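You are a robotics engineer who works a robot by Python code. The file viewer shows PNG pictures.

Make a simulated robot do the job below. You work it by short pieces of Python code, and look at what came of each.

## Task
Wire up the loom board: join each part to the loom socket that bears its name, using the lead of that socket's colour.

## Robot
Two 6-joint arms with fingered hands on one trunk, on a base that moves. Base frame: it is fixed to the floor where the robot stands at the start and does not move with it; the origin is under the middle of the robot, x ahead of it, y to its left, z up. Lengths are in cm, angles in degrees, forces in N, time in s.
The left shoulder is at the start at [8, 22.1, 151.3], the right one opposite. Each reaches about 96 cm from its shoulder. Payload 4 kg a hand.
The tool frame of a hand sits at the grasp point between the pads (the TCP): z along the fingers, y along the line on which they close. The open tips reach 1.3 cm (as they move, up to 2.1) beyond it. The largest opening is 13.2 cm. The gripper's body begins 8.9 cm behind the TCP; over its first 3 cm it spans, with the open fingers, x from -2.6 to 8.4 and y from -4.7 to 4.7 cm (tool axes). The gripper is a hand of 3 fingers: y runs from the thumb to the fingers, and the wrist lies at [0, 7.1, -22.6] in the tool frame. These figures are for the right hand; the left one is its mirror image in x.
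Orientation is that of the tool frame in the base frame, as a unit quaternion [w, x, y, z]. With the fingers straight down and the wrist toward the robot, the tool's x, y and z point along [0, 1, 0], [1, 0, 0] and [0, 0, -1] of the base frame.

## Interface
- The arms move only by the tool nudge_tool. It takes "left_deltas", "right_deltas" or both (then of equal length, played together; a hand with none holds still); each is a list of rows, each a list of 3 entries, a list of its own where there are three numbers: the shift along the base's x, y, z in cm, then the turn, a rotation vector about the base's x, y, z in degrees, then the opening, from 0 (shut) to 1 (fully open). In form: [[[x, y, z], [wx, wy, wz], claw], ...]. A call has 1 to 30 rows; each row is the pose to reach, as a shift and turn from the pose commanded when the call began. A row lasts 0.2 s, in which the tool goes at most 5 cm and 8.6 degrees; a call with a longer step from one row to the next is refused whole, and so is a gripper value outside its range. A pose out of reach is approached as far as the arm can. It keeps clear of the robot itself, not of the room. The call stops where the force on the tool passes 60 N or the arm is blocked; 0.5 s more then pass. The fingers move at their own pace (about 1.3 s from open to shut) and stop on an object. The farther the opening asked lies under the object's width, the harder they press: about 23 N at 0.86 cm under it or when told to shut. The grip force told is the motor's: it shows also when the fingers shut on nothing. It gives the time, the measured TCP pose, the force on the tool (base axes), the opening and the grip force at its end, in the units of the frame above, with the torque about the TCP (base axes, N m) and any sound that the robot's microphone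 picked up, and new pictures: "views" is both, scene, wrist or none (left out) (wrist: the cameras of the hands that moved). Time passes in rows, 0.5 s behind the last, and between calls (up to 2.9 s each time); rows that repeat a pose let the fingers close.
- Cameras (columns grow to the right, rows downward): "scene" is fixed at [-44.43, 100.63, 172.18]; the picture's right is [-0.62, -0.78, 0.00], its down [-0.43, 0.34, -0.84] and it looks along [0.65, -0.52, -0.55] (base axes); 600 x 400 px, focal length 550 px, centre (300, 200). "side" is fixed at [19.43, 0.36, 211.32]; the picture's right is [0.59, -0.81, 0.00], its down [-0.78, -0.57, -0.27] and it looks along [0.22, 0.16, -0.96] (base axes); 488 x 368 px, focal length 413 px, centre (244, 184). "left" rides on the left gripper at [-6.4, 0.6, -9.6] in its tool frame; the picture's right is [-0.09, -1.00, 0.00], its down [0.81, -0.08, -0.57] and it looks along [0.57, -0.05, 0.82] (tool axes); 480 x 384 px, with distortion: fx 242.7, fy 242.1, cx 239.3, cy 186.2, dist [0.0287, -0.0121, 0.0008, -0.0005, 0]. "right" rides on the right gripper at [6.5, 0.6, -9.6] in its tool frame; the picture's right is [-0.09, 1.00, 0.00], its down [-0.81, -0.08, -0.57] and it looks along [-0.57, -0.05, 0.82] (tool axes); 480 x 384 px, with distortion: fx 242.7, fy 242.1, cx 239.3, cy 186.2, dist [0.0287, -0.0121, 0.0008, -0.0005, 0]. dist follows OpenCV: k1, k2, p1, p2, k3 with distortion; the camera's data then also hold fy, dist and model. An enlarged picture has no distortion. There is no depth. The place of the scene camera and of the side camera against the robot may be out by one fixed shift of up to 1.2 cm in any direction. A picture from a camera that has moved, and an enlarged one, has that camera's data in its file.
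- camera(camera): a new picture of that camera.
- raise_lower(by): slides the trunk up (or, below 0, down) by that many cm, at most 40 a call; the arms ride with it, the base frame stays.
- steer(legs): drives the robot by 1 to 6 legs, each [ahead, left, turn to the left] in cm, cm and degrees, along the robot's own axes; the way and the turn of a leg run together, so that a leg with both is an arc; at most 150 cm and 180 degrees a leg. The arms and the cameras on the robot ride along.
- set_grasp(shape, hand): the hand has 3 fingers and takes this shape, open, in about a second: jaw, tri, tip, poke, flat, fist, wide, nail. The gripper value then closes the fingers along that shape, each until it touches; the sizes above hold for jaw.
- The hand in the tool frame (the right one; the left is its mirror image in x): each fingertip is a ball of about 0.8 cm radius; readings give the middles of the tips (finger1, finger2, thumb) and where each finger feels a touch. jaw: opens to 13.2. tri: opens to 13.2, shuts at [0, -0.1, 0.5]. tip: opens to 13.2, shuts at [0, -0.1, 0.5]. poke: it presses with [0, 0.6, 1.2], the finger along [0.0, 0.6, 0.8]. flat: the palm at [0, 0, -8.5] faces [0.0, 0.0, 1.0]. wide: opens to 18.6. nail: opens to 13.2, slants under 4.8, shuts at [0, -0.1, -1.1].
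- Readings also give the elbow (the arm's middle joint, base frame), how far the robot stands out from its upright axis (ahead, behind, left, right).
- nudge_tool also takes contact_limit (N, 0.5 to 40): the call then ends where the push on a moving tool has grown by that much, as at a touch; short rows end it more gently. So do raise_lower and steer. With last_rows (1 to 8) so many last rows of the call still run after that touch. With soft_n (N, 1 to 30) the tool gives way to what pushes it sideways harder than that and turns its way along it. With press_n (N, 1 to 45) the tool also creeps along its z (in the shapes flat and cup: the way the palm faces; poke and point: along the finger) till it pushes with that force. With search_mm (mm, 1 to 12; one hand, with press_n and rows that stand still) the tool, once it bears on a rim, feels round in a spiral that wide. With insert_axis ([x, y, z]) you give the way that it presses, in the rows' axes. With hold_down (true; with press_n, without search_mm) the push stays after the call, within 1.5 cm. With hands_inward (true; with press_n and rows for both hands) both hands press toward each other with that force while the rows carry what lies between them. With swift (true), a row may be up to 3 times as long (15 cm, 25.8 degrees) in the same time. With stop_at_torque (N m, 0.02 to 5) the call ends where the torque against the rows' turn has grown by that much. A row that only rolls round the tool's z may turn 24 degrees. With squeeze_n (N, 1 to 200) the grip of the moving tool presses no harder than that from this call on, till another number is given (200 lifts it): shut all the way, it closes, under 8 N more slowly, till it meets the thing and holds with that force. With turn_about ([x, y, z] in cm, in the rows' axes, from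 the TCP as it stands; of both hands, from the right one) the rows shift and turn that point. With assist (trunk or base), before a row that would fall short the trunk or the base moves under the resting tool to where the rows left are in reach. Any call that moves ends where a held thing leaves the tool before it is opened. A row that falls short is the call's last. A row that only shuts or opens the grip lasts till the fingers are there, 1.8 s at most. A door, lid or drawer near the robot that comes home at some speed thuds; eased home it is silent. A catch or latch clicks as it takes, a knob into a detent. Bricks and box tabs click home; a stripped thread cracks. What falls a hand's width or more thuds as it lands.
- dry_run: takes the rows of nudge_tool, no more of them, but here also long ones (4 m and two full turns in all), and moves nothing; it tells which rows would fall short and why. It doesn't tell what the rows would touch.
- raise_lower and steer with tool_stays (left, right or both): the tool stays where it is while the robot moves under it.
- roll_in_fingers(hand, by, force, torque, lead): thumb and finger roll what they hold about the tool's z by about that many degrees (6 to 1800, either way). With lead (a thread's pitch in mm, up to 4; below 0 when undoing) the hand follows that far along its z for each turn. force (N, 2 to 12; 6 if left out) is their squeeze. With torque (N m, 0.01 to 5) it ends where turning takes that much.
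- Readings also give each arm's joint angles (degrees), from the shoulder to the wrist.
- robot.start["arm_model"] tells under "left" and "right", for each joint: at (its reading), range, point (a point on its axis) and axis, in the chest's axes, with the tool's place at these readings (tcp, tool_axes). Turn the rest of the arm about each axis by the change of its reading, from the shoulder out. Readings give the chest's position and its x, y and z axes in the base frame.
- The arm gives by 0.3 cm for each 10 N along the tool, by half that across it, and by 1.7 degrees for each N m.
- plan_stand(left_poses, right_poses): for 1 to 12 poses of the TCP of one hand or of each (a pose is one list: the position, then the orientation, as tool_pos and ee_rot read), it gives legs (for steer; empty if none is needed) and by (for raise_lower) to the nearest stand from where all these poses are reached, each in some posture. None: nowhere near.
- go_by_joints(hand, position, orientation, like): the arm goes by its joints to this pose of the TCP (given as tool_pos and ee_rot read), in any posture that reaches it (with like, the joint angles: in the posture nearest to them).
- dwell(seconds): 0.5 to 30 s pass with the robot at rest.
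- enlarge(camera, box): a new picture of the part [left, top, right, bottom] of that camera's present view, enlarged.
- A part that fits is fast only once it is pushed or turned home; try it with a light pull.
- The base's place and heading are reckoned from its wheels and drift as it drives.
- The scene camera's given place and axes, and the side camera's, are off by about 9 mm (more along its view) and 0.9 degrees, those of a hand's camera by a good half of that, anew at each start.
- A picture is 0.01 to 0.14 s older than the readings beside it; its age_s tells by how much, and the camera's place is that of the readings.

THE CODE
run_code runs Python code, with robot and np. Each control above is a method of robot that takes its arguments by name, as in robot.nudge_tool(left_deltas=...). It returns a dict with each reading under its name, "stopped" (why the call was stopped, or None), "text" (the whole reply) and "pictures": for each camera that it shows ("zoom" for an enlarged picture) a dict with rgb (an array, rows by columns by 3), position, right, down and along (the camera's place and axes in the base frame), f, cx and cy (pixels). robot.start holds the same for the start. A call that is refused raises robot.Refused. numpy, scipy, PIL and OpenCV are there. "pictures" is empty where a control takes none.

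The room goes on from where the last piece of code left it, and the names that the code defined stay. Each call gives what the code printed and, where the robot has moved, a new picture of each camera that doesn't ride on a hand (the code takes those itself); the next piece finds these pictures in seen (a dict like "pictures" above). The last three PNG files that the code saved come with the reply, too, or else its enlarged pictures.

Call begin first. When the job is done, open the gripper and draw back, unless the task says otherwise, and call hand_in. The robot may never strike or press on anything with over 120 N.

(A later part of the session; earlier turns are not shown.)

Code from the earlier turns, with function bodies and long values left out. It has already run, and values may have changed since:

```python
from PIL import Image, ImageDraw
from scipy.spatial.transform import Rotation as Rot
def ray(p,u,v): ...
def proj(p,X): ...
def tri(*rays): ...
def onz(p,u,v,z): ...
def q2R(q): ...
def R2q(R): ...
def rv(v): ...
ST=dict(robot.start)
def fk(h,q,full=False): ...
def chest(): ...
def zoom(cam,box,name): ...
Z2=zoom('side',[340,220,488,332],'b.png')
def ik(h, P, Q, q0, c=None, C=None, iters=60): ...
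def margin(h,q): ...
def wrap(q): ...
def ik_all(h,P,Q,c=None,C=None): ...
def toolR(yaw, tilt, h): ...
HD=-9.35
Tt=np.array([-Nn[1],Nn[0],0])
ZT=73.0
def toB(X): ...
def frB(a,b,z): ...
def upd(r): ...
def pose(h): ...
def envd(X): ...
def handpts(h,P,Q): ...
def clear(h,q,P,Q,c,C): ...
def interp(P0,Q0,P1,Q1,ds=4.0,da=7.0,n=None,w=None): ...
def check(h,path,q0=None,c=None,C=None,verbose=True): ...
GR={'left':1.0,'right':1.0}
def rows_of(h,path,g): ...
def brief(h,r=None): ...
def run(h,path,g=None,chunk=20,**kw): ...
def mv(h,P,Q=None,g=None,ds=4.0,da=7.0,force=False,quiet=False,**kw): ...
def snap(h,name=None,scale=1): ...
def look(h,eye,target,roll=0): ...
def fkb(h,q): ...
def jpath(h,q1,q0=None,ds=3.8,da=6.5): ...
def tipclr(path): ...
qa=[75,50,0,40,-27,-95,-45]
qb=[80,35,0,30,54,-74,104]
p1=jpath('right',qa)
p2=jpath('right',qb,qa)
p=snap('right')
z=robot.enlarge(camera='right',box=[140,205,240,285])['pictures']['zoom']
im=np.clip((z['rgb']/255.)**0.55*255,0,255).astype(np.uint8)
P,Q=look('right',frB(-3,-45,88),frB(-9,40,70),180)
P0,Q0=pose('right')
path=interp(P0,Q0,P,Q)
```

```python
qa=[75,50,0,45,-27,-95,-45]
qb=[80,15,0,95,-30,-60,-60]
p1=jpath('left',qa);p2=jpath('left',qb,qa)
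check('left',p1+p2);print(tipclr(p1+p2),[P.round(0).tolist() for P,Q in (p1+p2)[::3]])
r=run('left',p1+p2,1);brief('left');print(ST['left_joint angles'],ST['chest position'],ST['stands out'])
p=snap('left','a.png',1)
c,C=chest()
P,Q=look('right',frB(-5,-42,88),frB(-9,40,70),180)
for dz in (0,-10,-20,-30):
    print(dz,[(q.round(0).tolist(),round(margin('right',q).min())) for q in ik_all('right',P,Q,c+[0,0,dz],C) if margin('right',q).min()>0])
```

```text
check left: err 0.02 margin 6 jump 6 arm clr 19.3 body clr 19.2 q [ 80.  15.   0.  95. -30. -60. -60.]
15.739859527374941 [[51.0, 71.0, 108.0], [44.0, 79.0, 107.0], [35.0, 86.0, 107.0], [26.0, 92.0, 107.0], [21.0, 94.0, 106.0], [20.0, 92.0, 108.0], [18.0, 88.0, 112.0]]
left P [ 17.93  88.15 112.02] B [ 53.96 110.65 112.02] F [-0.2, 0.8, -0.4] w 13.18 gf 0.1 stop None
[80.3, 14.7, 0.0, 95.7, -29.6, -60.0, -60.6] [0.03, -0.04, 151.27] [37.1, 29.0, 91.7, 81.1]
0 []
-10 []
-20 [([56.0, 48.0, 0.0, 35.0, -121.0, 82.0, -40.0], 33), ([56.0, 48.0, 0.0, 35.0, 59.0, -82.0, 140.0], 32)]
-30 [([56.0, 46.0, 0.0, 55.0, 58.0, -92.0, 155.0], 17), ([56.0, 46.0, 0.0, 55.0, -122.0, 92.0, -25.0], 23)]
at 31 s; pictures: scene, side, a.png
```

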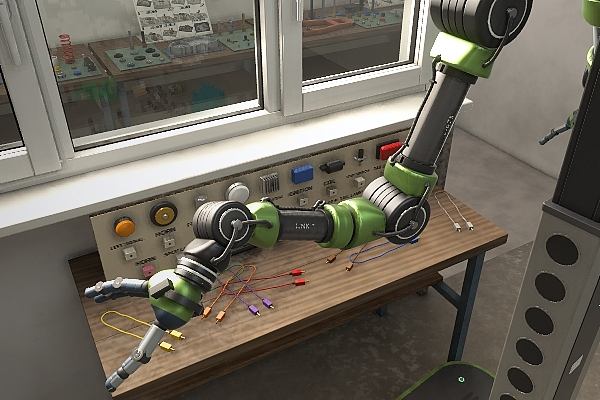

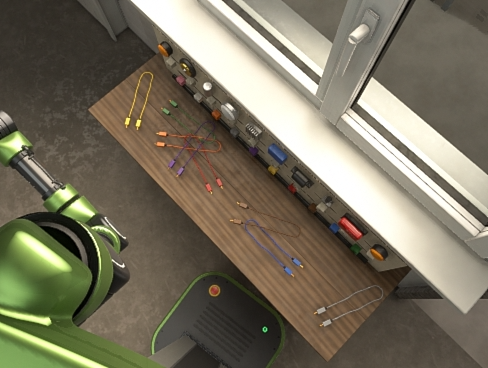

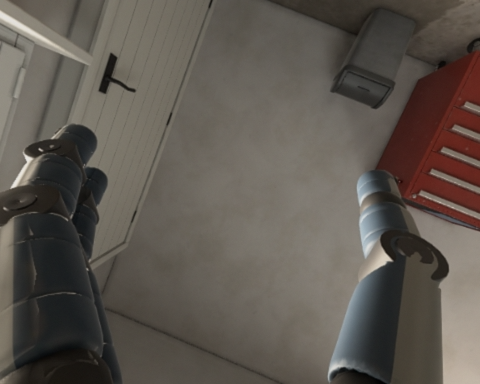

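```python
def envd(X):
    B=toB(X)
    def box(lo,hi):
        d=np.maximum(np.array(lo)-B,B-np.array(hi));return np.linalg.norm(np.maximum(d,0),axis=-1)+np.minimum(d.max(-1),0)
    return np.min([box([-20,-7,66],[33,112,ZT]),box([-1.6,0,ZT],[0,105,98]),box([-1.6,4,89.5],[4.0,101,97.5]),box([-25,-18,98],[0.8,160,102]),box([-60,-18,102],[-13,200,260]),box([-60,-22,0],[-19.5,200,260]),box([-30,-32,0],[-15,-18,260])],axis=0)
r=upd(robot.raise_lower(by=-22,tool_stays='right'));brief('right');brief('left');print(ST['right_joint angles'],ST['chest position'])
P,Q=look('right',frB(-3,-46,89),frB(-9,40,68),180)
P0,Q0=pose('right');path=interp(P0,Q0,P,Q);check('right',path);print(toB(P),min(envd(P+Q@np.array([0,y,0])) for y in(-8,8)))
```

```text
right P [ 28.4  -68.33  85.28] B [ 18.21 -42.05  85.28] F [-0.4, 0.7, -0.1] w 13.15 gf 0.0 stop None
left P [18.   88.15 90.11] B [ 53.9  110.66  90.11] F [-0.2, 0.2, -0.6] w 13.18 gf 0.1 stop None
[80.4, 27.0, 0.0, 81.4, 52.8, -101.4, 138.1] [0.16, -0.2, 129.37]
check right: err 0.02 margin 16 jump 13 arm clr 10.7 body clr 9.5 q [ 59.  50.   0.  37.  57. -86. 141.]
[ -3.97 -34.76  86.05] 4.1030135671074595
at 35 s; pictures: scene, side
```

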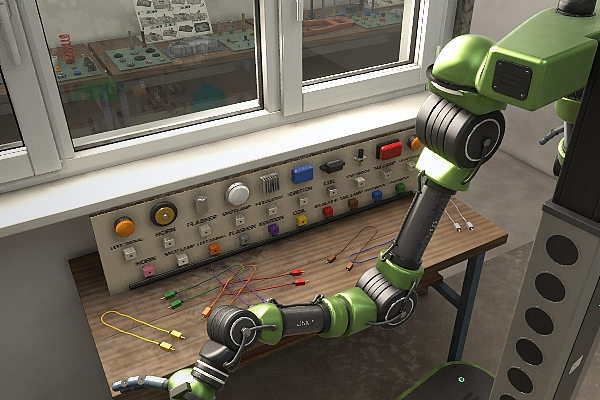

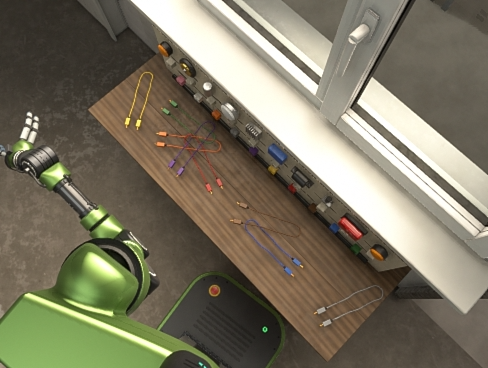

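```python
P,Q=look('right',frB(-3,-48,89),frB(-9,40,68),180)
mv('right',P,Q)
pB1=snap('right');Image.fromarray(pB1['rgb'][::-1,::-1]).resize((960,768),Image.LANCZOS).save('a.png')
def zsave(cam,box,name,flip=False,gam=1.0,sc=2):
    z=robot.enlarge(camera=cam,box=[int(b) for b in box])['pictures']['zoom']
    im=np.clip((z['rgb']/255.)**gam*255,0,255).astype(np.uint8)
    if flip: im=im[::-1,::-1]
    Image.fromarray(im).resize((im.shape[1]*sc,im.shape[0]*sc),Image.LANCZOS).save(name);return z
zB1=zsave('right',[190,150,290,230],'b.png',True,0.55)
```

```text
check right: err 0.01 margin 16 jump 23 arm clr 12.2 body clr 11.0 q [ 60.  58.   0.  22.  58. -83. 134.]
right P [ 51.15 -66.68  86.14] B [ -3.97 -36.72  86.14] F [-1.0, 0.0, 0.1] w 13.15 gf 0.0 stop None
at 37 s; pictures: scene, side, a.png, b.png
```

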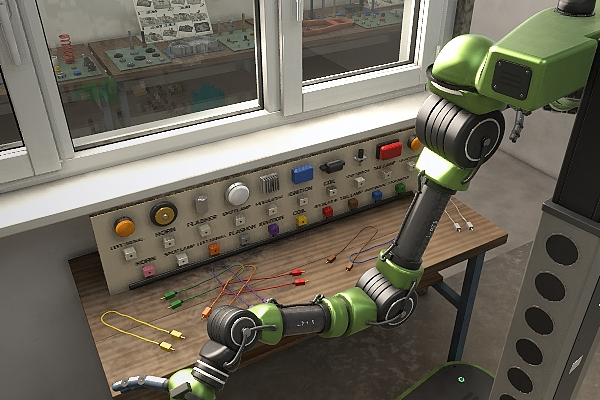

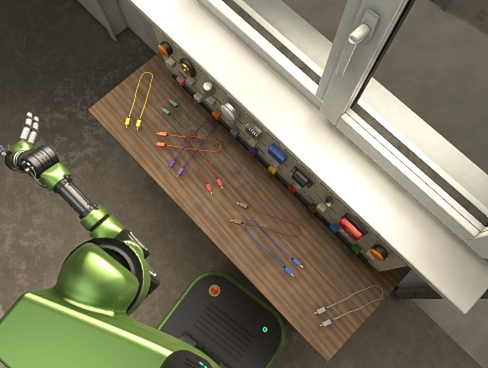

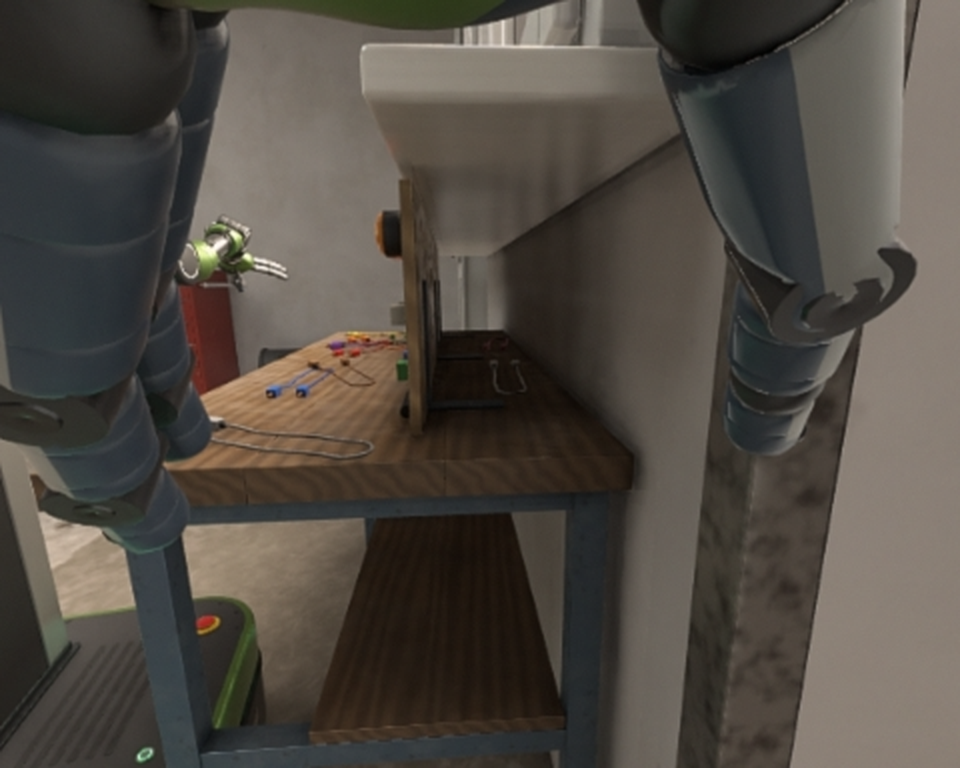

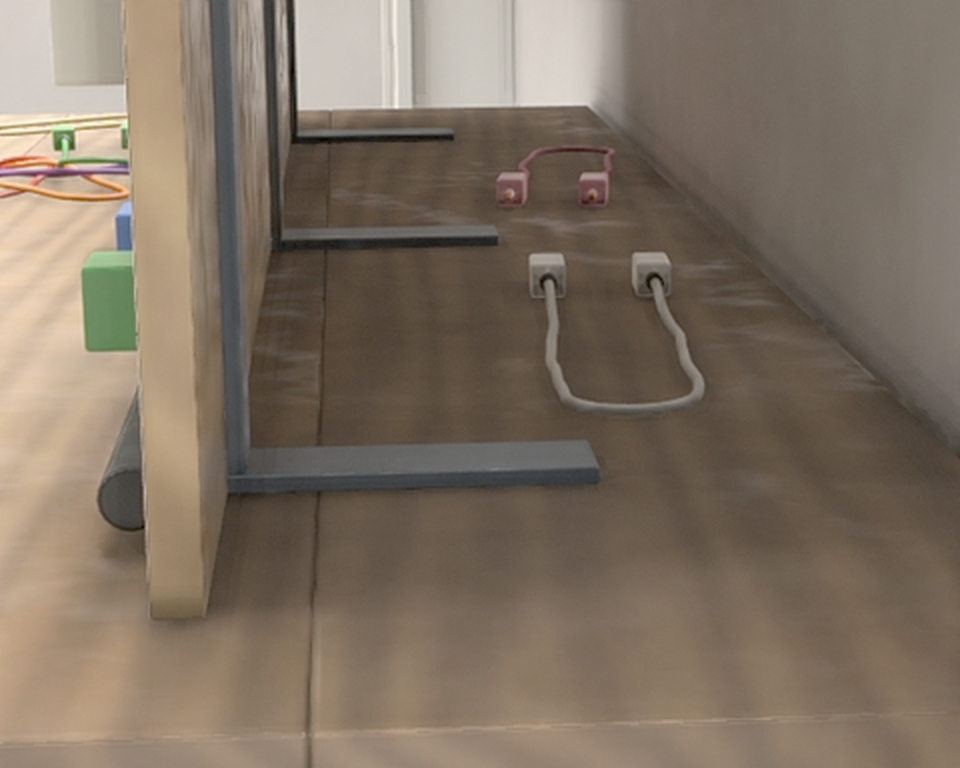

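```python
def zf(z,u,v,zz,flip=True,sc=2):
    H,W=z['rgb'].shape[:2];u=(u+.5)/sc-.5;v=(v+.5)/sc-.5
    if flip:u,v=W-1-u,H-1-v
    return onz(z,u,v,zz)
for ZZ in (72.5,):
  for n,u,v,h in [('board front corner',150,617,0),('board back',207,617,0),('table edge',310,733,0),('foot1 end',598,483,0),('foot1 far',590,441,.5),('foot2',497,245,0),('foot3',453,139,0),('white loop',630,408,.15),('white L',560,385,.15),('white R',700,385,.15),('wplug1 bl',530,297,0),('wplug1 br',566,297,0),('wplug2',652,296,0),('pplug1',511,206,0),('pplug2',593,206,0),('pink loop',580,149,.15),('far corner',590,106,0),('wall',958,447,0)]:
    print(n,toB(zf(zB1,u,v,ZZ+h)))
print(toB(zf(pB1,632,456,72.5)))
for n,u,v in [('sill front bottom',365,97),('sill top',363,46),('sill/wall',680,135)]:
    o,d=ray(pB1,479-u/2,383-v/2);t=(-17.5-toB(o)[1])/(d@Tt);print(n,toB(o+t*d))
```

```text
board front corner [ 0.95  2.99 72.5 ]
board back [-0.35  2.86 72.5 ]
table edge [-2.69 -4.62 72.5 ]
foot1 end [-10.58  13.55  72.5 ]
foot1 far [-10.67  16.31  73.  ]
foot2 [-10.93  54.39  72.5 ]
foot3 [-11.34  95.06  72.5 ]
white loop [-12.55  21.74  72.65]
white L [-10.73  25.2   72.65]
white R [-15.22  24.7   72.65]
wplug1 bl [-11.25  41.61  72.5 ]
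wplug1 br [-12.65  41.44  72.5 ]
wplug2 [-16.02  41.26  72.5 ]
pplug1 [-12.54  66.25  72.5 ]
pplug2 [-16.56  65.72  72.5 ]
pink loop [-18.37  87.67  72.65]
far corner [-21.93 113.25  72.5 ]
wall [-21.44  16.44  72.5 ]
[-20.62  -5.36  72.5 ]
sill front bottom [  0.84 -17.5   98.83]
sill top [  0.78 -17.5  101.25]
sill/wall [-17.15 -17.5   97.08]
at 37 s; pictures: none, as the robot has not moved
```

```python
P,Q=pose('right')
mv('right',[30,-68,92],Q)
r=upd(robot.raise_lower(by=14));print(ST['chest position'],ST['right_joint angles'])
def sols(h,P,Q,c=None,C=None,mn=0): return sorted([(q.round(0).tolist(),round(margin(h,q).min())) for q in ik_all(h,P,Q,c,C) if margin(h,q).min()>mn],key=lambda x:-x[1])
for b in (8,27,46):
  for tilt in (0,30,50):
    print(b,tilt,sols('right',frB(12,b,85),toolR(HD,tilt,'right')),'| flip',sols('right',frB(12,b,85),toolR(HD,tilt,'right')@rv([0,0,180])))
for b in (27,46,65,84):
  for tilt in (0,30,50):
    print('L',b,tilt,sols('left',frB(12,b,85),toolR(HD,tilt,'left')),'| flip',sols('left',frB(12,b,85),toolR(HD,tilt,'left')@rv([0,0,180])))
```

```text
check right: err 0.01 margin 3 jump 14 arm clr 15.1 body clr 13.9 q [  79.   39.    0.   67.   61. -112.  147.]
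right P [ 29.81 -67.95  91.86] B [ 16.88 -41.44  91.86] F [-0.7, 0.8, 0.8] w 13.15 gf 0.0 stop None
[0.17, -0.11, 143.34] [79.0, 38.7, 0.0, 67.5, 60.7, -112.3, 146.9]
8 0 [([-14.0, -1.0, 0.0, 101.0, -39.0, -112.0, -78.0], 3), ([-14.0, -1.0, 0.0, 101.0, 141.0, 112.0, 102.0], 3)] | flip [([8.0, -6.0, 0.0, 106.0, 40.0, -96.0, 97.0], 19), ([8.0, -6.0, 0.0, 106.0, -140.0, 96.0, -83.0], 19)]
8 30 [([-24.0, -17.0, 0.0, 110.0, -48.0, -94.0, -49.0], 21), ([-24.0, -17.0, 0.0, 110.0, 132.0, 94.0, 131.0], 21)] | flip [([7.0, -24.0, 0.0, 115.0, 43.0, -67.0, 72.0], 32), ([7.0, -24.0, 0.0, 115.0, -137.0, 67.0, -108.0], 27)]
8 50 [([-32.0, -23.0, 0.0, 106.0, -61.0, -86.0, -23.0], 29), ([-32.0, -23.0, 0.0, 106.0, 119.0, 86.0, 157.0], 15)] | flip [([7.0, -31.0, 0.0, 111.0, 58.0, -46.0, 44.0], 35), ([7.0, -31.0, 0.0, 111.0, -121.0, 46.0, -136.0], 35)]
27 0 [] | flip [([-21.0, 2.0, 0.0, 97.0, 35.0, -78.0, 119.0], 37), ([-21.0, 2.0, 0.0, 97.0, -145.0, 78.0, -61.0], 19)]
27 30 [([-47.0, 4.0, 0.0, 89.0, -46.0, -111.0, -33.0], 4), ([-47.0, 4.0, 0.0, 89.0, 134.0, 111.0, 147.0], 4)] | flip [([-32.0, -12.0, 0.0, 106.0, 18.0, -49.0, 113.0], 41), ([-32.0, -12.0, 0.0, 106.0, -162.0, 49.0, -67.0], 2)]
27 50 [([-54.0, 0.0, 0.0, 85.0, -57.0, -106.0, -14.0], 9), ([-54.0, 0.0, 0.0, 85.0, 123.0, 106.0, 166.0], 6)] | flip [([-40.0, -18.0, 0.0, 102.0, -4.0, -24.0, 123.0], 45)]
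46 0 [] | flip [([-39.0, 22.0, 0.0, 71.0, 28.0, -63.0, 132.0], 40), ([-39.0, 22.0, 0.0, 71.0, -152.0, 63.0, -48.0], 12)]
46 30 [([-57.0, 36.0, 0.0, 43.0, -39.0, -107.0, -14.0], 8), ([-57.0, 36.0, 0.0, 43.0, 141.0, 107.0, 166.0], 6)] | flip [([-50.0, 11.0, 0.0, 81.0, -0.0, -43.0, 139.0], 33)]
46 50 [([-63.0, 35.0, 0.0, 34.0, -51.0, -104.0, 5.0], 11)] | flip [([-57.0, 7.0, 0.0, 77.0, 145.0, 30.0, -21.0], 19), ([-57.0, 7.0, 0.0, 77.0, -35.0, -30.0, 159.0], 13)]
L 27 0 [([-39.0, 15.0, 0.0, 81.0, -37.0, -113.0, -70.0], 2), ([-39.0, 15.0, 0.0, 81.0, 143.0, 113.0, 110.0], 2)] | flip [([-23.0, 6.0, 0.0, 91.0, 39.0, -88.0, 105.0], 27), ([-22.0, 6.0, 0.0, 91.0, -141.0, 88.0, -75.0], 23)]
L 27 30 [([-48.0, 0.0, 0.0, 94.0, -48.0, -98.0, -46.0], 17), ([-48.0, 0.0, 0.0, 94.0, 132.0, 98.0, 134.0], 17)] | flip [([-27.0, -10.0, 0.0, 104.0, 35.0, -59.0, 88.0], 43), ([-27.0, -10.0, 0.0, 104.0, -145.0, 59.0, -92.0], 19)]
L 27 50 [([-54.0, -6.0, 0.0, 92.0, -60.0, -90.0, -24.0], 25), ([-54.0, -6.0, 0.0, 92.0, 120.0, 90.0, 156.0], 16)] | flip [([-31.0, -18.0, 0.0, 102.0, 42.0, -34.0, 68.0], 45), ([-31.0, -18.0, 0.0, 102.0, -138.0, 34.0, -112.0], 26)]
L 46 0 [([-16.0, 5.0, 0.0, 93.0, -40.0, -101.0, -90.0], 14), ([-16.0, 5.0, 0.0, 93.0, 140.0, 101.0, 90.0], 14)] | flip [([3.0, 6.0, 0.0, 92.0, 40.0, -104.0, 85.0], 11), ([3.0, 6.0, 0.0, 92.0, -140.0, 104.0, -95.0], 11)]
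L 46 30 [([-18.0, -12.0, 0.0, 106.0, -46.0, -77.0, -66.0], 38), ([-18.0, -12.0, 0.0, 106.0, 134.0, 77.0, 114.0], 30)] | flip [([8.0, -10.0, 0.0, 104.0, 47.0, -83.0, 60.0], 32), ([8.0, -10.0, 0.0, 104.0, -133.0, 83.0, -120.0], 31)]
L 46 50 [([-21.0, -20.0, 0.0, 104.0, -59.0, -60.0, -39.0], 43), ([-21.0, -20.0, 0.0, 104.0, 121.0, 60.0, 141.0], 31)] | flip [([12.0, -18.0, 0.0, 102.0, 60.0, -69.0, 34.0], 45), ([12.0, -18.0, 0.0, 102.0, -120.0, 69.0, -146.0], 26)]
L 65 0 [([10.0, 8.0, 0.0, 89.0, -38.0, -84.0, -109.0], 31), ([10.0, 8.0, 0.0, 89.0, 142.0, 84.0, 71.0], 22)] | flip [([25.0, 19.0, 0.0, 75.0, 36.0, -114.0, 65.0], 1), ([25.0, 19.0, 0.0, 75.0, -144.0, 114.0, -115.0], 1)]
L 65 30 [([16.0, -8.0, 0.0, 102.0, -30.0, -55.0, -96.0], 45), ([16.0, -8.0, 0.0, 102.0, 150.0, 55.0, 84.0], 14)] | flip [([34.0, 5.0, 0.0, 88.0, 48.0, -102.0, 42.0], 13), ([34.0, 5.0, 0.0, 88.0, -132.0, 102.0, -138.0], 13)]
L 65 50 [([21.0, -15.0, 0.0, 100.0, -31.0, -29.0, -82.0], 47), ([21.0, -15.0, 0.0, 100.0, 149.0, 29.0, 98.0], 15)] | flip [([40.0, -1.0, 0.0, 86.0, 60.0, -94.0, 21.0], 21), ([40.0, -1.0, 0.0, 86.0, -120.0, 94.0, -159.0], 13)]
L 84 0 [([29.0, 24.0, 0.0, 67.0, -33.0, -67.0, -122.0], 48), ([29.0, 24.0, 0.0, 67.0, 147.0, 67.0, 58.0], 17)] | flip []
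L 84 30 [([39.0, 10.0, 0.0, 82.0, -12.0, -45.0, -122.0], 50)] | flip [([48.0, 31.0, 0.0, 50.0, 43.0, -104.0, 23.0], 11), ([48.0, 31.0, 0.0, 50.0, -137.0, 104.0, -157.0], 11)]
L 84 50 [([45.0, 5.0, 0.0, 79.0, 14.0, -25.0, -134.0], 38)] | flip [([54.0, 28.0, 0.0, 46.0, 56.0, -100.0, 5.0], 15)]
at 41 s; pictures: scene, side
```

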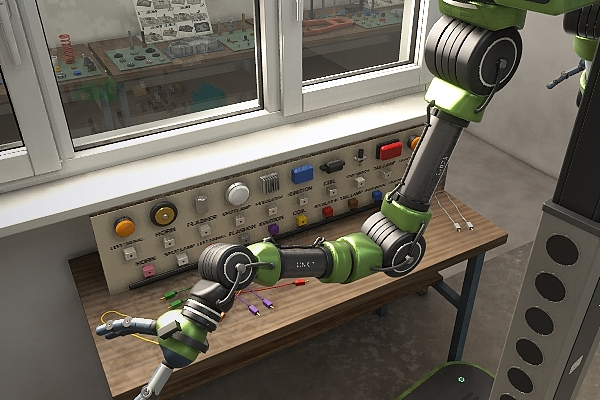

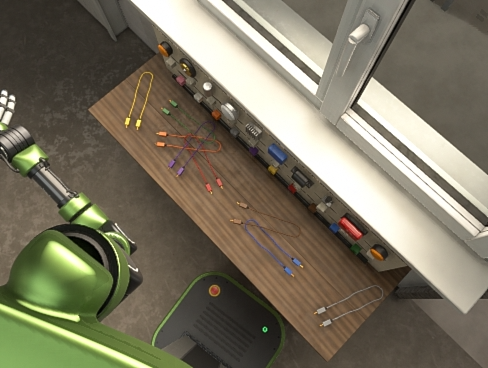

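```python
def jmove(h,qs,g=None,go=True,mintip=3):
    path=[];q0=None
    for q in qs: path+=jpath(h,q,q0);q0=q
    ck=check(h,path);tc=min(min(envd(P+Q@np.array([x,y,0.5])) for y in(-1,0,1) for x in (-1.2,1.2) for y in [y*(ST[h+'_width']/2+.8)]) for P,Q in path)
    print('tip clr',round(tc,1),'n',len(path))
    if go:
        if not ck['ok'] or tc<mintip: raise RuntimeError('bad')
        r=run(h,path,g);brief(h);print(ST[h+'_joint angles'])
    return path
def near(h,P,Q,like):
    q,e=ik(h,P,Q,like);print(h,'ik',q.round(0),round(e,2),margin(h,q).min().round(0));return q
qL=near('left',frB(14,80,92),toolR(HD,30,'left'),[16,-8,0,102,-30,-55,-96])
jmove('left',[qL],0.6)
qR=near('right',frB(18,8,92),toolR(HD,30,'right'),[-24,-17,0,110,-48,-94,-49])
pp=jmove('right',[[70,20,0,90,20,-70,60],[45,0,0,110,-30,-70,-40],qR],go=False);print([P.round(0).tolist() for P,Q in pp[::3]])
```

```text
left ik [  37.    4.    0.  101.  -12.  -58. -123.] 0.01 46.0
check left: err 0.00 margin 29 jump 4 arm clr 11.7 body clr 12.7 q [  37.    4.    0.  101.  -12.  -58. -123.]
tip clr -1.9 n 17
Traceback (most recent call last):
  File "code20", line 14, in <module>
    jmove('left',[qL],0.6)
    ~~~~~^^^^^^^^^^^^^^^^^
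  File "code20", line 8, in jmove
    if not ck['ok'] or tc<mintip: raise RuntimeError('bad')
                                  ^^^^^^^^^^^^^^^^^^^^^^^^^
RuntimeError: bad
at 41 s; pictures: none, as the robot has not moved
```

```python
pp=jmove('left',[[80,0,0,105,-12,-70,-123],qL],0.6,go=False);print([toB(P).round(0).tolist() for P,Q in pp[::2]])
qR=near('right',frB(18,8,92),toolR(HD,30,'right'),[-24,-17,0,110,-48,-94,-49])
pp=jmove('right',[[80,10,0,100,20,-70,60],[70,-10,0,115,-40,-90,-49],qR],go=False);print([toB(P).round(0).tolist() for P,Q in pp[::2]])
```

```text
check left: err 0.00 margin 27 jump 6 arm clr 11.7 body clr 12.7 q [  37.    4.    0.  101.  -12.  -58. -123.]
tip clr 1.1 n 21
[[54.0, 109.0, 102.0], [52.0, 105.0, 99.0], [51.0, 101.0, 95.0], [51.0, 97.0, 93.0], [50.0, 92.0, 90.0], [47.0, 91.0, 90.0], [40.0, 90.0, 90.0], [33.0, 89.0, 90.0], [27.0, 87.0, 91.0], [20.0, 84.0, 91.0], [14.0, 80.0, 92.0]]
right ik [ -32.  -24.    0.  127.  -50. -107.  -51.] 0.0 8.0
check right: err 0.00 margin 5 jump 5 arm clr 12.1 body clr 11.1 q [ -32.  -24.    0.  127.  -50. -107.  -51.]
tip clr -9.2 n 61
[[17.0, -42.0, 104.0], [17.0, -44.0, 101.0], [18.0, -46.0, 99.0], [18.0, -48.0, 97.0], [19.0, -51.0, 96.0], [21.0, -53.0, 95.0], [22.0, -55.0, 96.0], [24.0, -56.0, 97.0], [25.0, -58.0, 98.0], [26.0, -58.0, 100.0], [27.0, -58.0, 100.0], [27.0, -57.0, 100.0], [27.0, -56.0, 99.0], [27.0, -55.0, 99.0], [27.0, -53.0, 98.0], [27.0, -52.0, 98.0], [27.0, -50.0, 97.0], [28.0, -48.0, 96.0], [29.0, -46.0, 94.0], [30.0, -44.0, 93.0], [32.0, -42.0, 92.0], [30.0, -39.0, 92.0], [24.0, -35.0, 92.0], [20.0, -29.0, 92.0], [16.0, -24.0, 92.0], [14.0, -18.0, 91.0], [13.0, -12.0, 91.0], [13.0, -6.0, 92.0], [14.0, -1.0, 92.0], [16.0, 4.0, 92.0], [18.0, 8.0, 92.0]]
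at 41 s; pictures: none, as the robot has not moved
```

```python
def jmove(h,qs,g=None,go=True,mintip=3):
    path=[];q0=None
    for q in qs: path+=jpath(h,q,q0);q0=q
    ck=check(h,path);w=ST[h+'_width']/2+.8
    L=np.array([[x,y*w,0.5] for x in(-1.2,1.2) for y in(-1,0,1)])
    tc=min(envd(P+L@Q.T).min() for P,Q in path)
    print('tip clr',round(tc,1),'n',len(path))
    if go:
        if not ck['ok'] or tc<mintip: raise RuntimeError('bad')
        r=run(h,path,g);brief(h);print(ST[h+'_joint angles'])
    return path
jmove('left',[[80,0,0,105,-12,-70,-123],qL],1)
qR=near('right',frB(15,10,88),toolR(HD,35,'right'),[-24,-17,0,110,-48,-94,-49])
jmove('right',[[80,10,0,100,20,-70,60],[70,-10,0,115,-40,-90,-49],qR],1)
pL=snap('left','a.png',2);pR=snap('right','b.png',2)
```

```text
check left: err 0.00 margin 27 jump 6 arm clr 11.7 body clr 12.7 q [  37.    4.    0.  101.  -12.  -58. -123.]
tip clr 8.7 n 21
left P [52.23 51.49 92.02] B [14.16 80.05 92.02] F [0.8, 0.4, -0.2] w 13.18 gf 0.1 stop None
[37.7, 3.7, 0.0, 101.8, -10.3, -58.2, -124.7]
right ik [ -34.  -21.    0.  116.  -52. -100.  -42.] 0.01 15.0
check right: err 0.00 margin 5 jump 5 arm clr 9.3 body clr 8.3 q [ -34.  -21.    0.  116.  -52. -100.  -42.]
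tip clr 3.0 n 61
Traceback (most recent call last):
  File "code22", line 15, in <module>
    jmove('right',[[80,10,0,100,20,-70,60],[70,-10,0,115,-40,-90,-49],qR],1)
    ~~~~~^^^^^^^^^^^^^^^^^^^^^^^^^^^^^^^^^^^^^^^^^^^^^^^^^^^^^^^^^^^^^^^^^^^
  File "code22", line 10, in jmove
    if not ck['ok'] or tc<mintip: raise RuntimeError('bad')
                                  ^^^^^^^^^^^^^^^^^^^^^^^^^
RuntimeError: bad
at 46 s; pictures: scene, side
```

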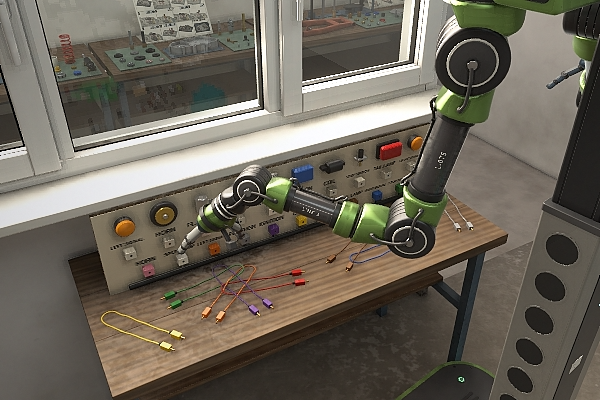

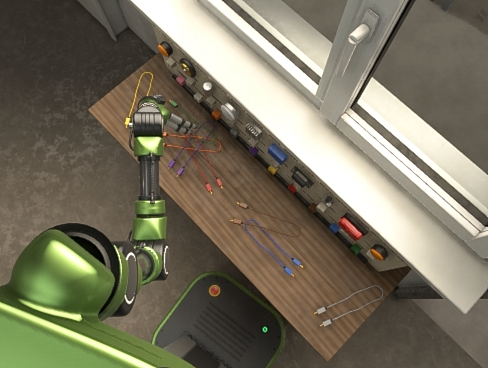

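```python
jmove('right',[[80,10,0,100,20,-70,60],[70,-15,0,115,-40,-95,-49],[-10,-30,0,122,-48,-105,-55],qR],1)
pL=snap('left','a.png',2);pR=snap('right','b.png',2)
```

```text
check right: err 0.00 margin 5 jump 6 arm clr 12.9 body clr 14.0 q [ -34.  -21.    0.  116.  -52. -100.  -42.]
tip clr 9.8 n 60
right P [ 27.46 -42.93  85.96] B [ 23.26 -17.14  85.96] F [0.3, 0.4, 0.2] w 13.15 gf 0.1 stop None
[25.4, -23.5, 0.0, 119.1, -44.5, -100.3, -52.7]
at 58 s; pictures: scene, side, a.png, b.png
```

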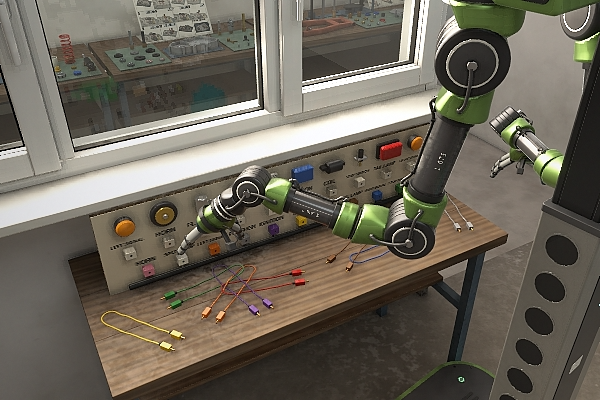

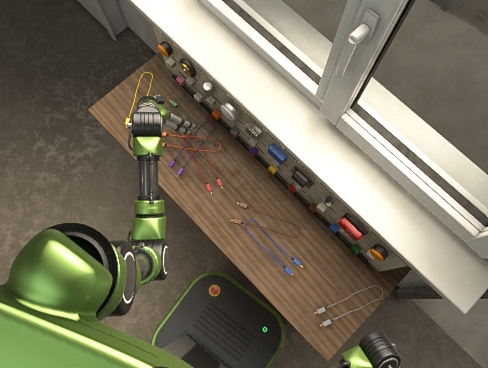

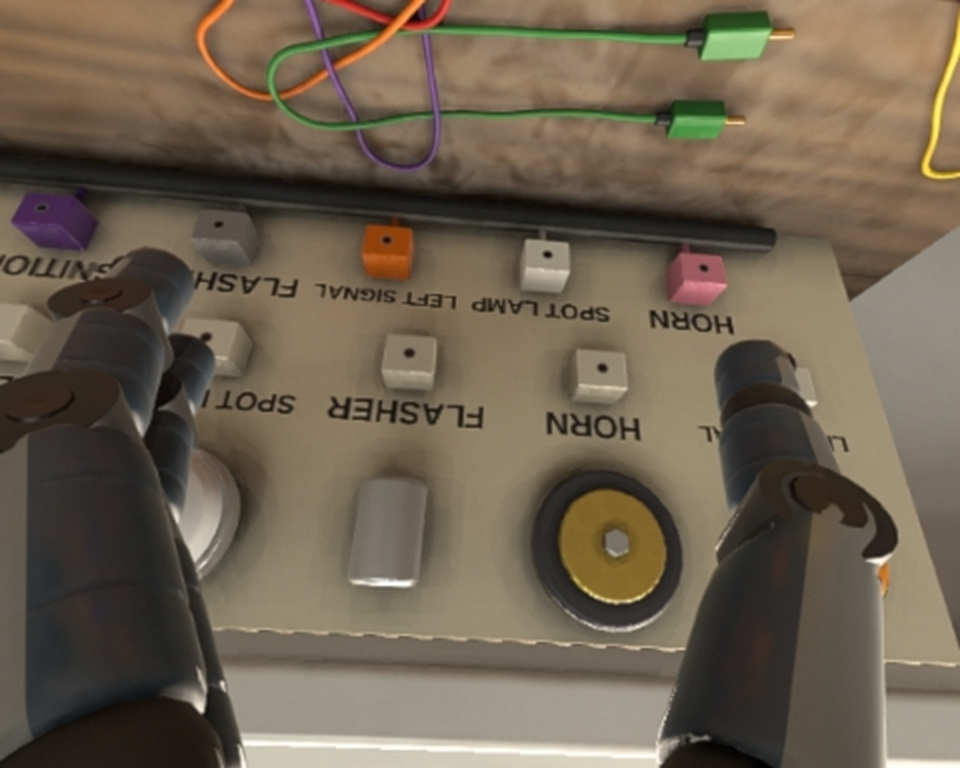

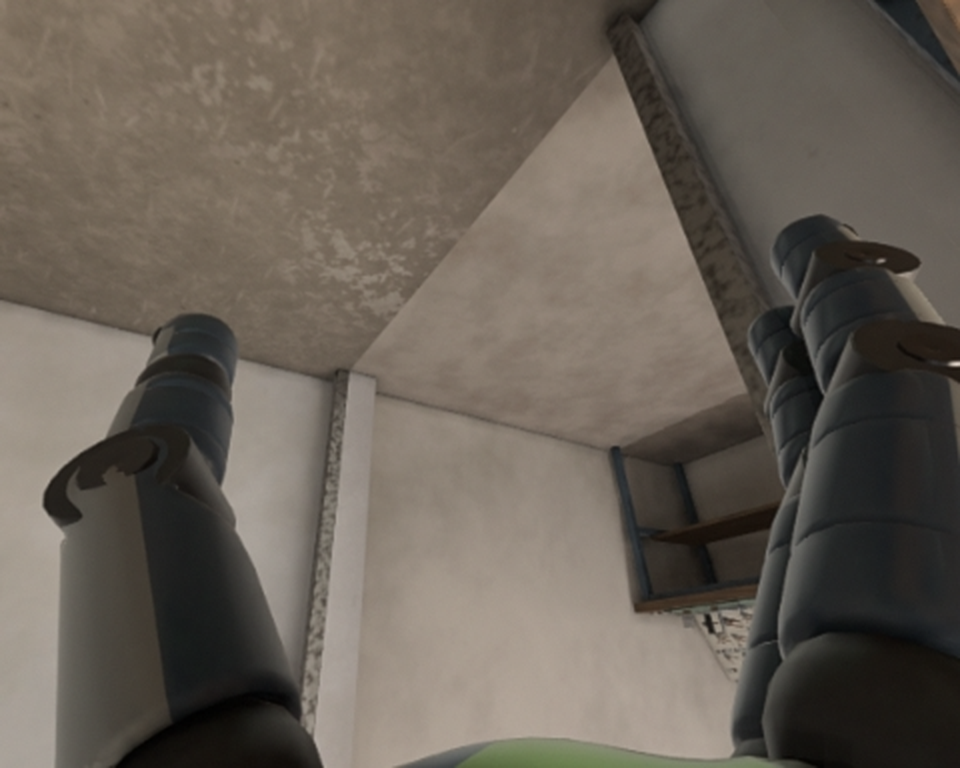

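```python
print(ST['text'])
P0,Q0=pose('right');P,Q=frB(15,10,88),toolR(HD,35,'right')
path=interp(P0,Q0,P,Q);check('right',path)
print(robot.dry_run(right_deltas=rows_of('right',path,1))['text'])
```

```text
t: 57.7
left_tool_pos: [52.2, 51.69, 91.86]
left_ee_rot: [0.024, 0.962, -0.082, 0.258]
left_force: [-0.2, -0.5, 0.5]
left_wrist_torque: [-0.04, 0.05, -0.01]
left_width: 13.18
left_gripper_force: 0.1
left_shape: jaw
left_fingertips: [[-1.18, 7.38, 0.5], [1.18, 7.51, 0.55], [0.06, -7.51, 0.45]]
left_joint angles: [37.7, 3.7, 0.0, 101.7, -10.2, -58.1, -124.7]
left_elbow: [12.73, 26.0, 105.92]
right_tool_pos: [27.46, -42.93, 85.96]
right_ee_rot: [0.18, 0.494, 0.846, -0.093]
right_force: [0.3, 0.4, 0.2]
right_wrist_torque: [-0.02, 0.03, 0.01]
right_width: 13.15
right_gripper_force: 0.1
right_shape: jaw
right_fingertips: [[1.09, 7.42, 0.54], [-1.21, 7.33, 0.5], [0.02, -7.46, 0.43]]
right_joint angles: [25.4, -23.5, 0.0, 119.1, -44.5, -100.3, -52.7]
right_elbow: [-2.22, -17.2, 107.33]
right hand out of reach, approached as far as the arm can: row 10 (row 10: the arm would meet the robot's body; short by 1.8 cm and 4.0 degrees)
right joints allow a turn about the tool's z of: [40.0, 0.0]
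trunk travel left (down, up): [-68.5, 15.5]
robot x, y, heading: [-0.13, 0.27, -0.1]
stands out: [54.9, 29.0, 60.3, 48.3]
chest position: [0.11, 0.09, 143.41]
chest axes: [[1.0, 0.0, -0.0011], [0.0, 1.0, -0.0005], [0.0011, 0.0005, 1.0]]
check right: err 0.00 margin 13 jump 9 arm clr 12.9 body clr 14.0 q [ -33.  -21.    0.  116.  -51. -100.  -42.]
right hand would fall short: row 1, 2, 3, 4, 5, 6, 7, 8 (row 1: the arm would meet the robot's body; short by 3.5 cm and 7.0 degrees; another posture of the arm reaches the last pose; with assist the robot looks for a place from which the rows are in reach)
right fingertips at the last pose, as now bent (base frame): [[40.5, -10.3, 86.9], [42.4, -10.6, 88.3], [39.0, -25.1, 87.7]]
at 58 s; pictures: scene, side
```

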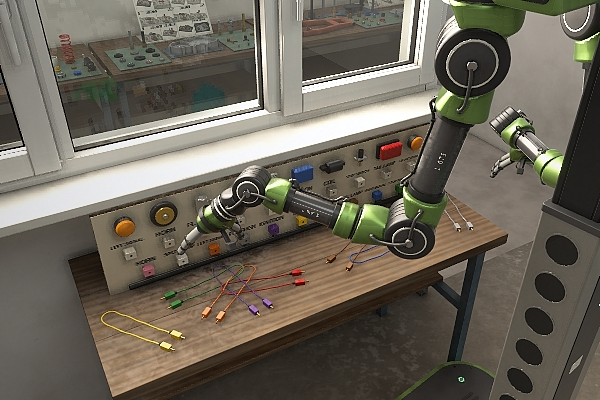

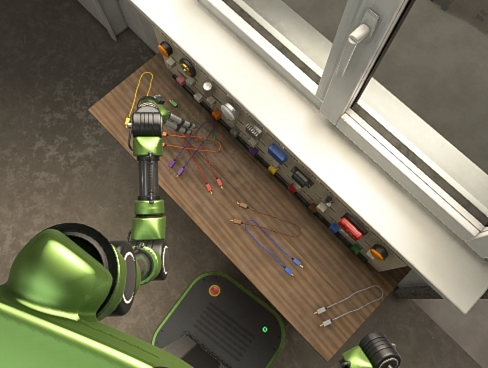

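```python
def run(h,path,g=None,chunk=20,**kw):
    if g is None: g=GR[h]
    GR[h]=g;r=None
    for i in range(0,len(path),chunk):
        r=upd(robot.nudge_tool(**{h+'_deltas':rows_of(h,path[i:i+chunk],g)},**kw))
        for l in r['text'].split('\n'):
            if 'out of reach' in l or 'sound' in l or 'click' in l or 'thud' in l or 'short' in l: print('!!',l)
        if r['stopped']: print('STOPPED',r['stopped']);break
        if 'out of reach' in r['text']: break
    return r
r=upd(robot.steer(legs=[[-10,15.5,0],[0,0,-9.25]]));print(r['text'])
```

```text
t: 60.0
left_tool_pos: [49.76, 58.12, 91.85]
left_ee_rot: [0.043, 0.953, -0.158, 0.254]
left_force: [0.2, 0.4, -0.4]
left_wrist_torque: [0.02, -0.01, 0.02]
left_width: 13.18
left_gripper_force: 0.0
left_shape: jaw
left_fingertips: [[-1.18, 7.38, 0.5], [1.18, 7.51, 0.55], [0.06, -7.51, 0.45]]
left_joint angles: [37.7, 3.7, 0.0, 101.7, -10.2, -58.1, -124.7]
left_elbow: [6.67, 38.8, 106.04]
right_tool_pos: [10.42, -31.62, 86.08]
right_ee_rot: [0.173, 0.559, 0.804, -0.106]
right_force: [0.0, -0.4, -0.5]
right_wrist_torque: [-0.01, 0.0, 0.02]
right_width: 13.15
right_gripper_force: 0.1
right_shape: jaw
right_fingertips: [[1.09, 7.42, 0.54], [-1.21, 7.33, 0.5], [0.02, -7.46, 0.43]]
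right_joint angles: [25.5, -23.6, 0.0, 119.2, -44.4, -100.2, -52.8]
right_elbow: [-14.79, -1.41, 107.89]
trunk travel left (down, up): [-68.5, 15.5]
robot x, y, heading: [-9.7, 14.98, -8.9]
stands out: [55.0, 29.0, 60.3, 48.3]
chest position: [-9.77, 15.21, 143.3]
chest axes: [[0.9876, -0.1569, -0.0015], [0.1569, 0.9876, -0.0005], [0.0015, 0.0003, 1.0]]
at 60 s; pictures: scene, side
```

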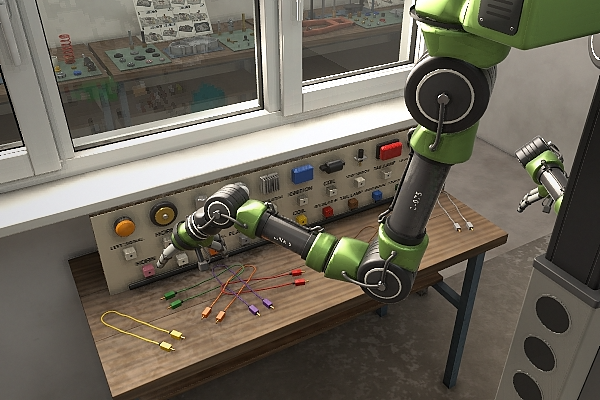

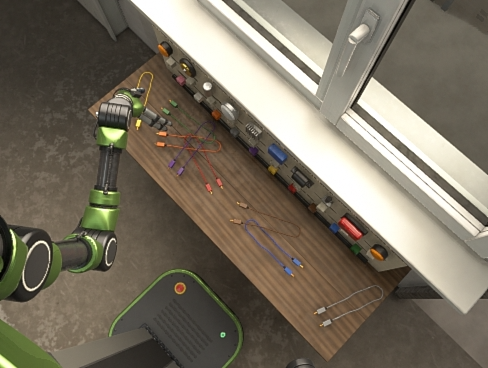

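```python
def shot(h):
    p=dict(snap(h));P,Q=pose(h);p['P']=P;p['Q']=Q;p['h']=h;return p
def settle(): upd(robot.dwell(seconds=0.5))
mv('right',frB(20,0,88),toolR(HD-20,30,'right'))
CAL=[]
for (a,b,z,yaw,tilt) in [(14,14,86,0,35),(11,22,83,0,45),(14,30,90,-15,25),(12,42,85,0,40),(14,30,84,15,45)]:
    try:
        mv('right',frB(a,b,z),toolR(HD+yaw,tilt,'right'),quiet=True);settle();CAL.append(shot('right'))
    except RuntimeError as e: print(e)
mv('right',frB(16,14,88),toolR(HD,35,'right'))
for (a,b,z,yaw,tilt) in [(14,90,86,0,35),(11,80,83,0,45),(14,72,90,15,25),(12,60,85,0,40),(14,72,84,-15,45)]:
    try:
        mv('left',frB(a,b,z),toolR(HD+yaw,tilt,'left'),quiet=True);settle();CAL.append(shot('left'))
    except RuntimeError as e: print(e)
def mosaic(ims,cols,name,flip=True):
    ims=[i[::-1,::-1] if flip else i for i in ims]
    while len(ims)%cols: ims.append(np.zeros_like(ims[0]))
    Image.fromarray(np.vstack([np.hstack(ims[i:i+cols]) for i in range(0,len(ims),cols)])).save(name)
mosaic([c['rgb'] for c in CAL],4,'a.png');print(len(CAL))
```

```text
check right: err 0.00 margin 15 jump 6 arm clr 16.7 body clr 16.5 q [  3.  -7.   0. 106. -47. -86. -64.]
right P [ 33.22 -26.62  87.7 ] B [20.23 -0.11 87.7 ] F [-0.2, -1.0, 0.3] w 13.15 gf 0.1 stop None
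check right: err 0.00 margin 35 jump 4 arm clr 13.3 body clr 12.7 q [-15.  -7.   0. 104. -48. -80. -61.]
right P [ 39.02 -13.22  87.92] B [16.69 14.06 87.92] F [-0.1, 0.1, 0.8] w 13.15 gf 0.0 stop None
10
at 83 s; pictures: scene, side, a.png
```

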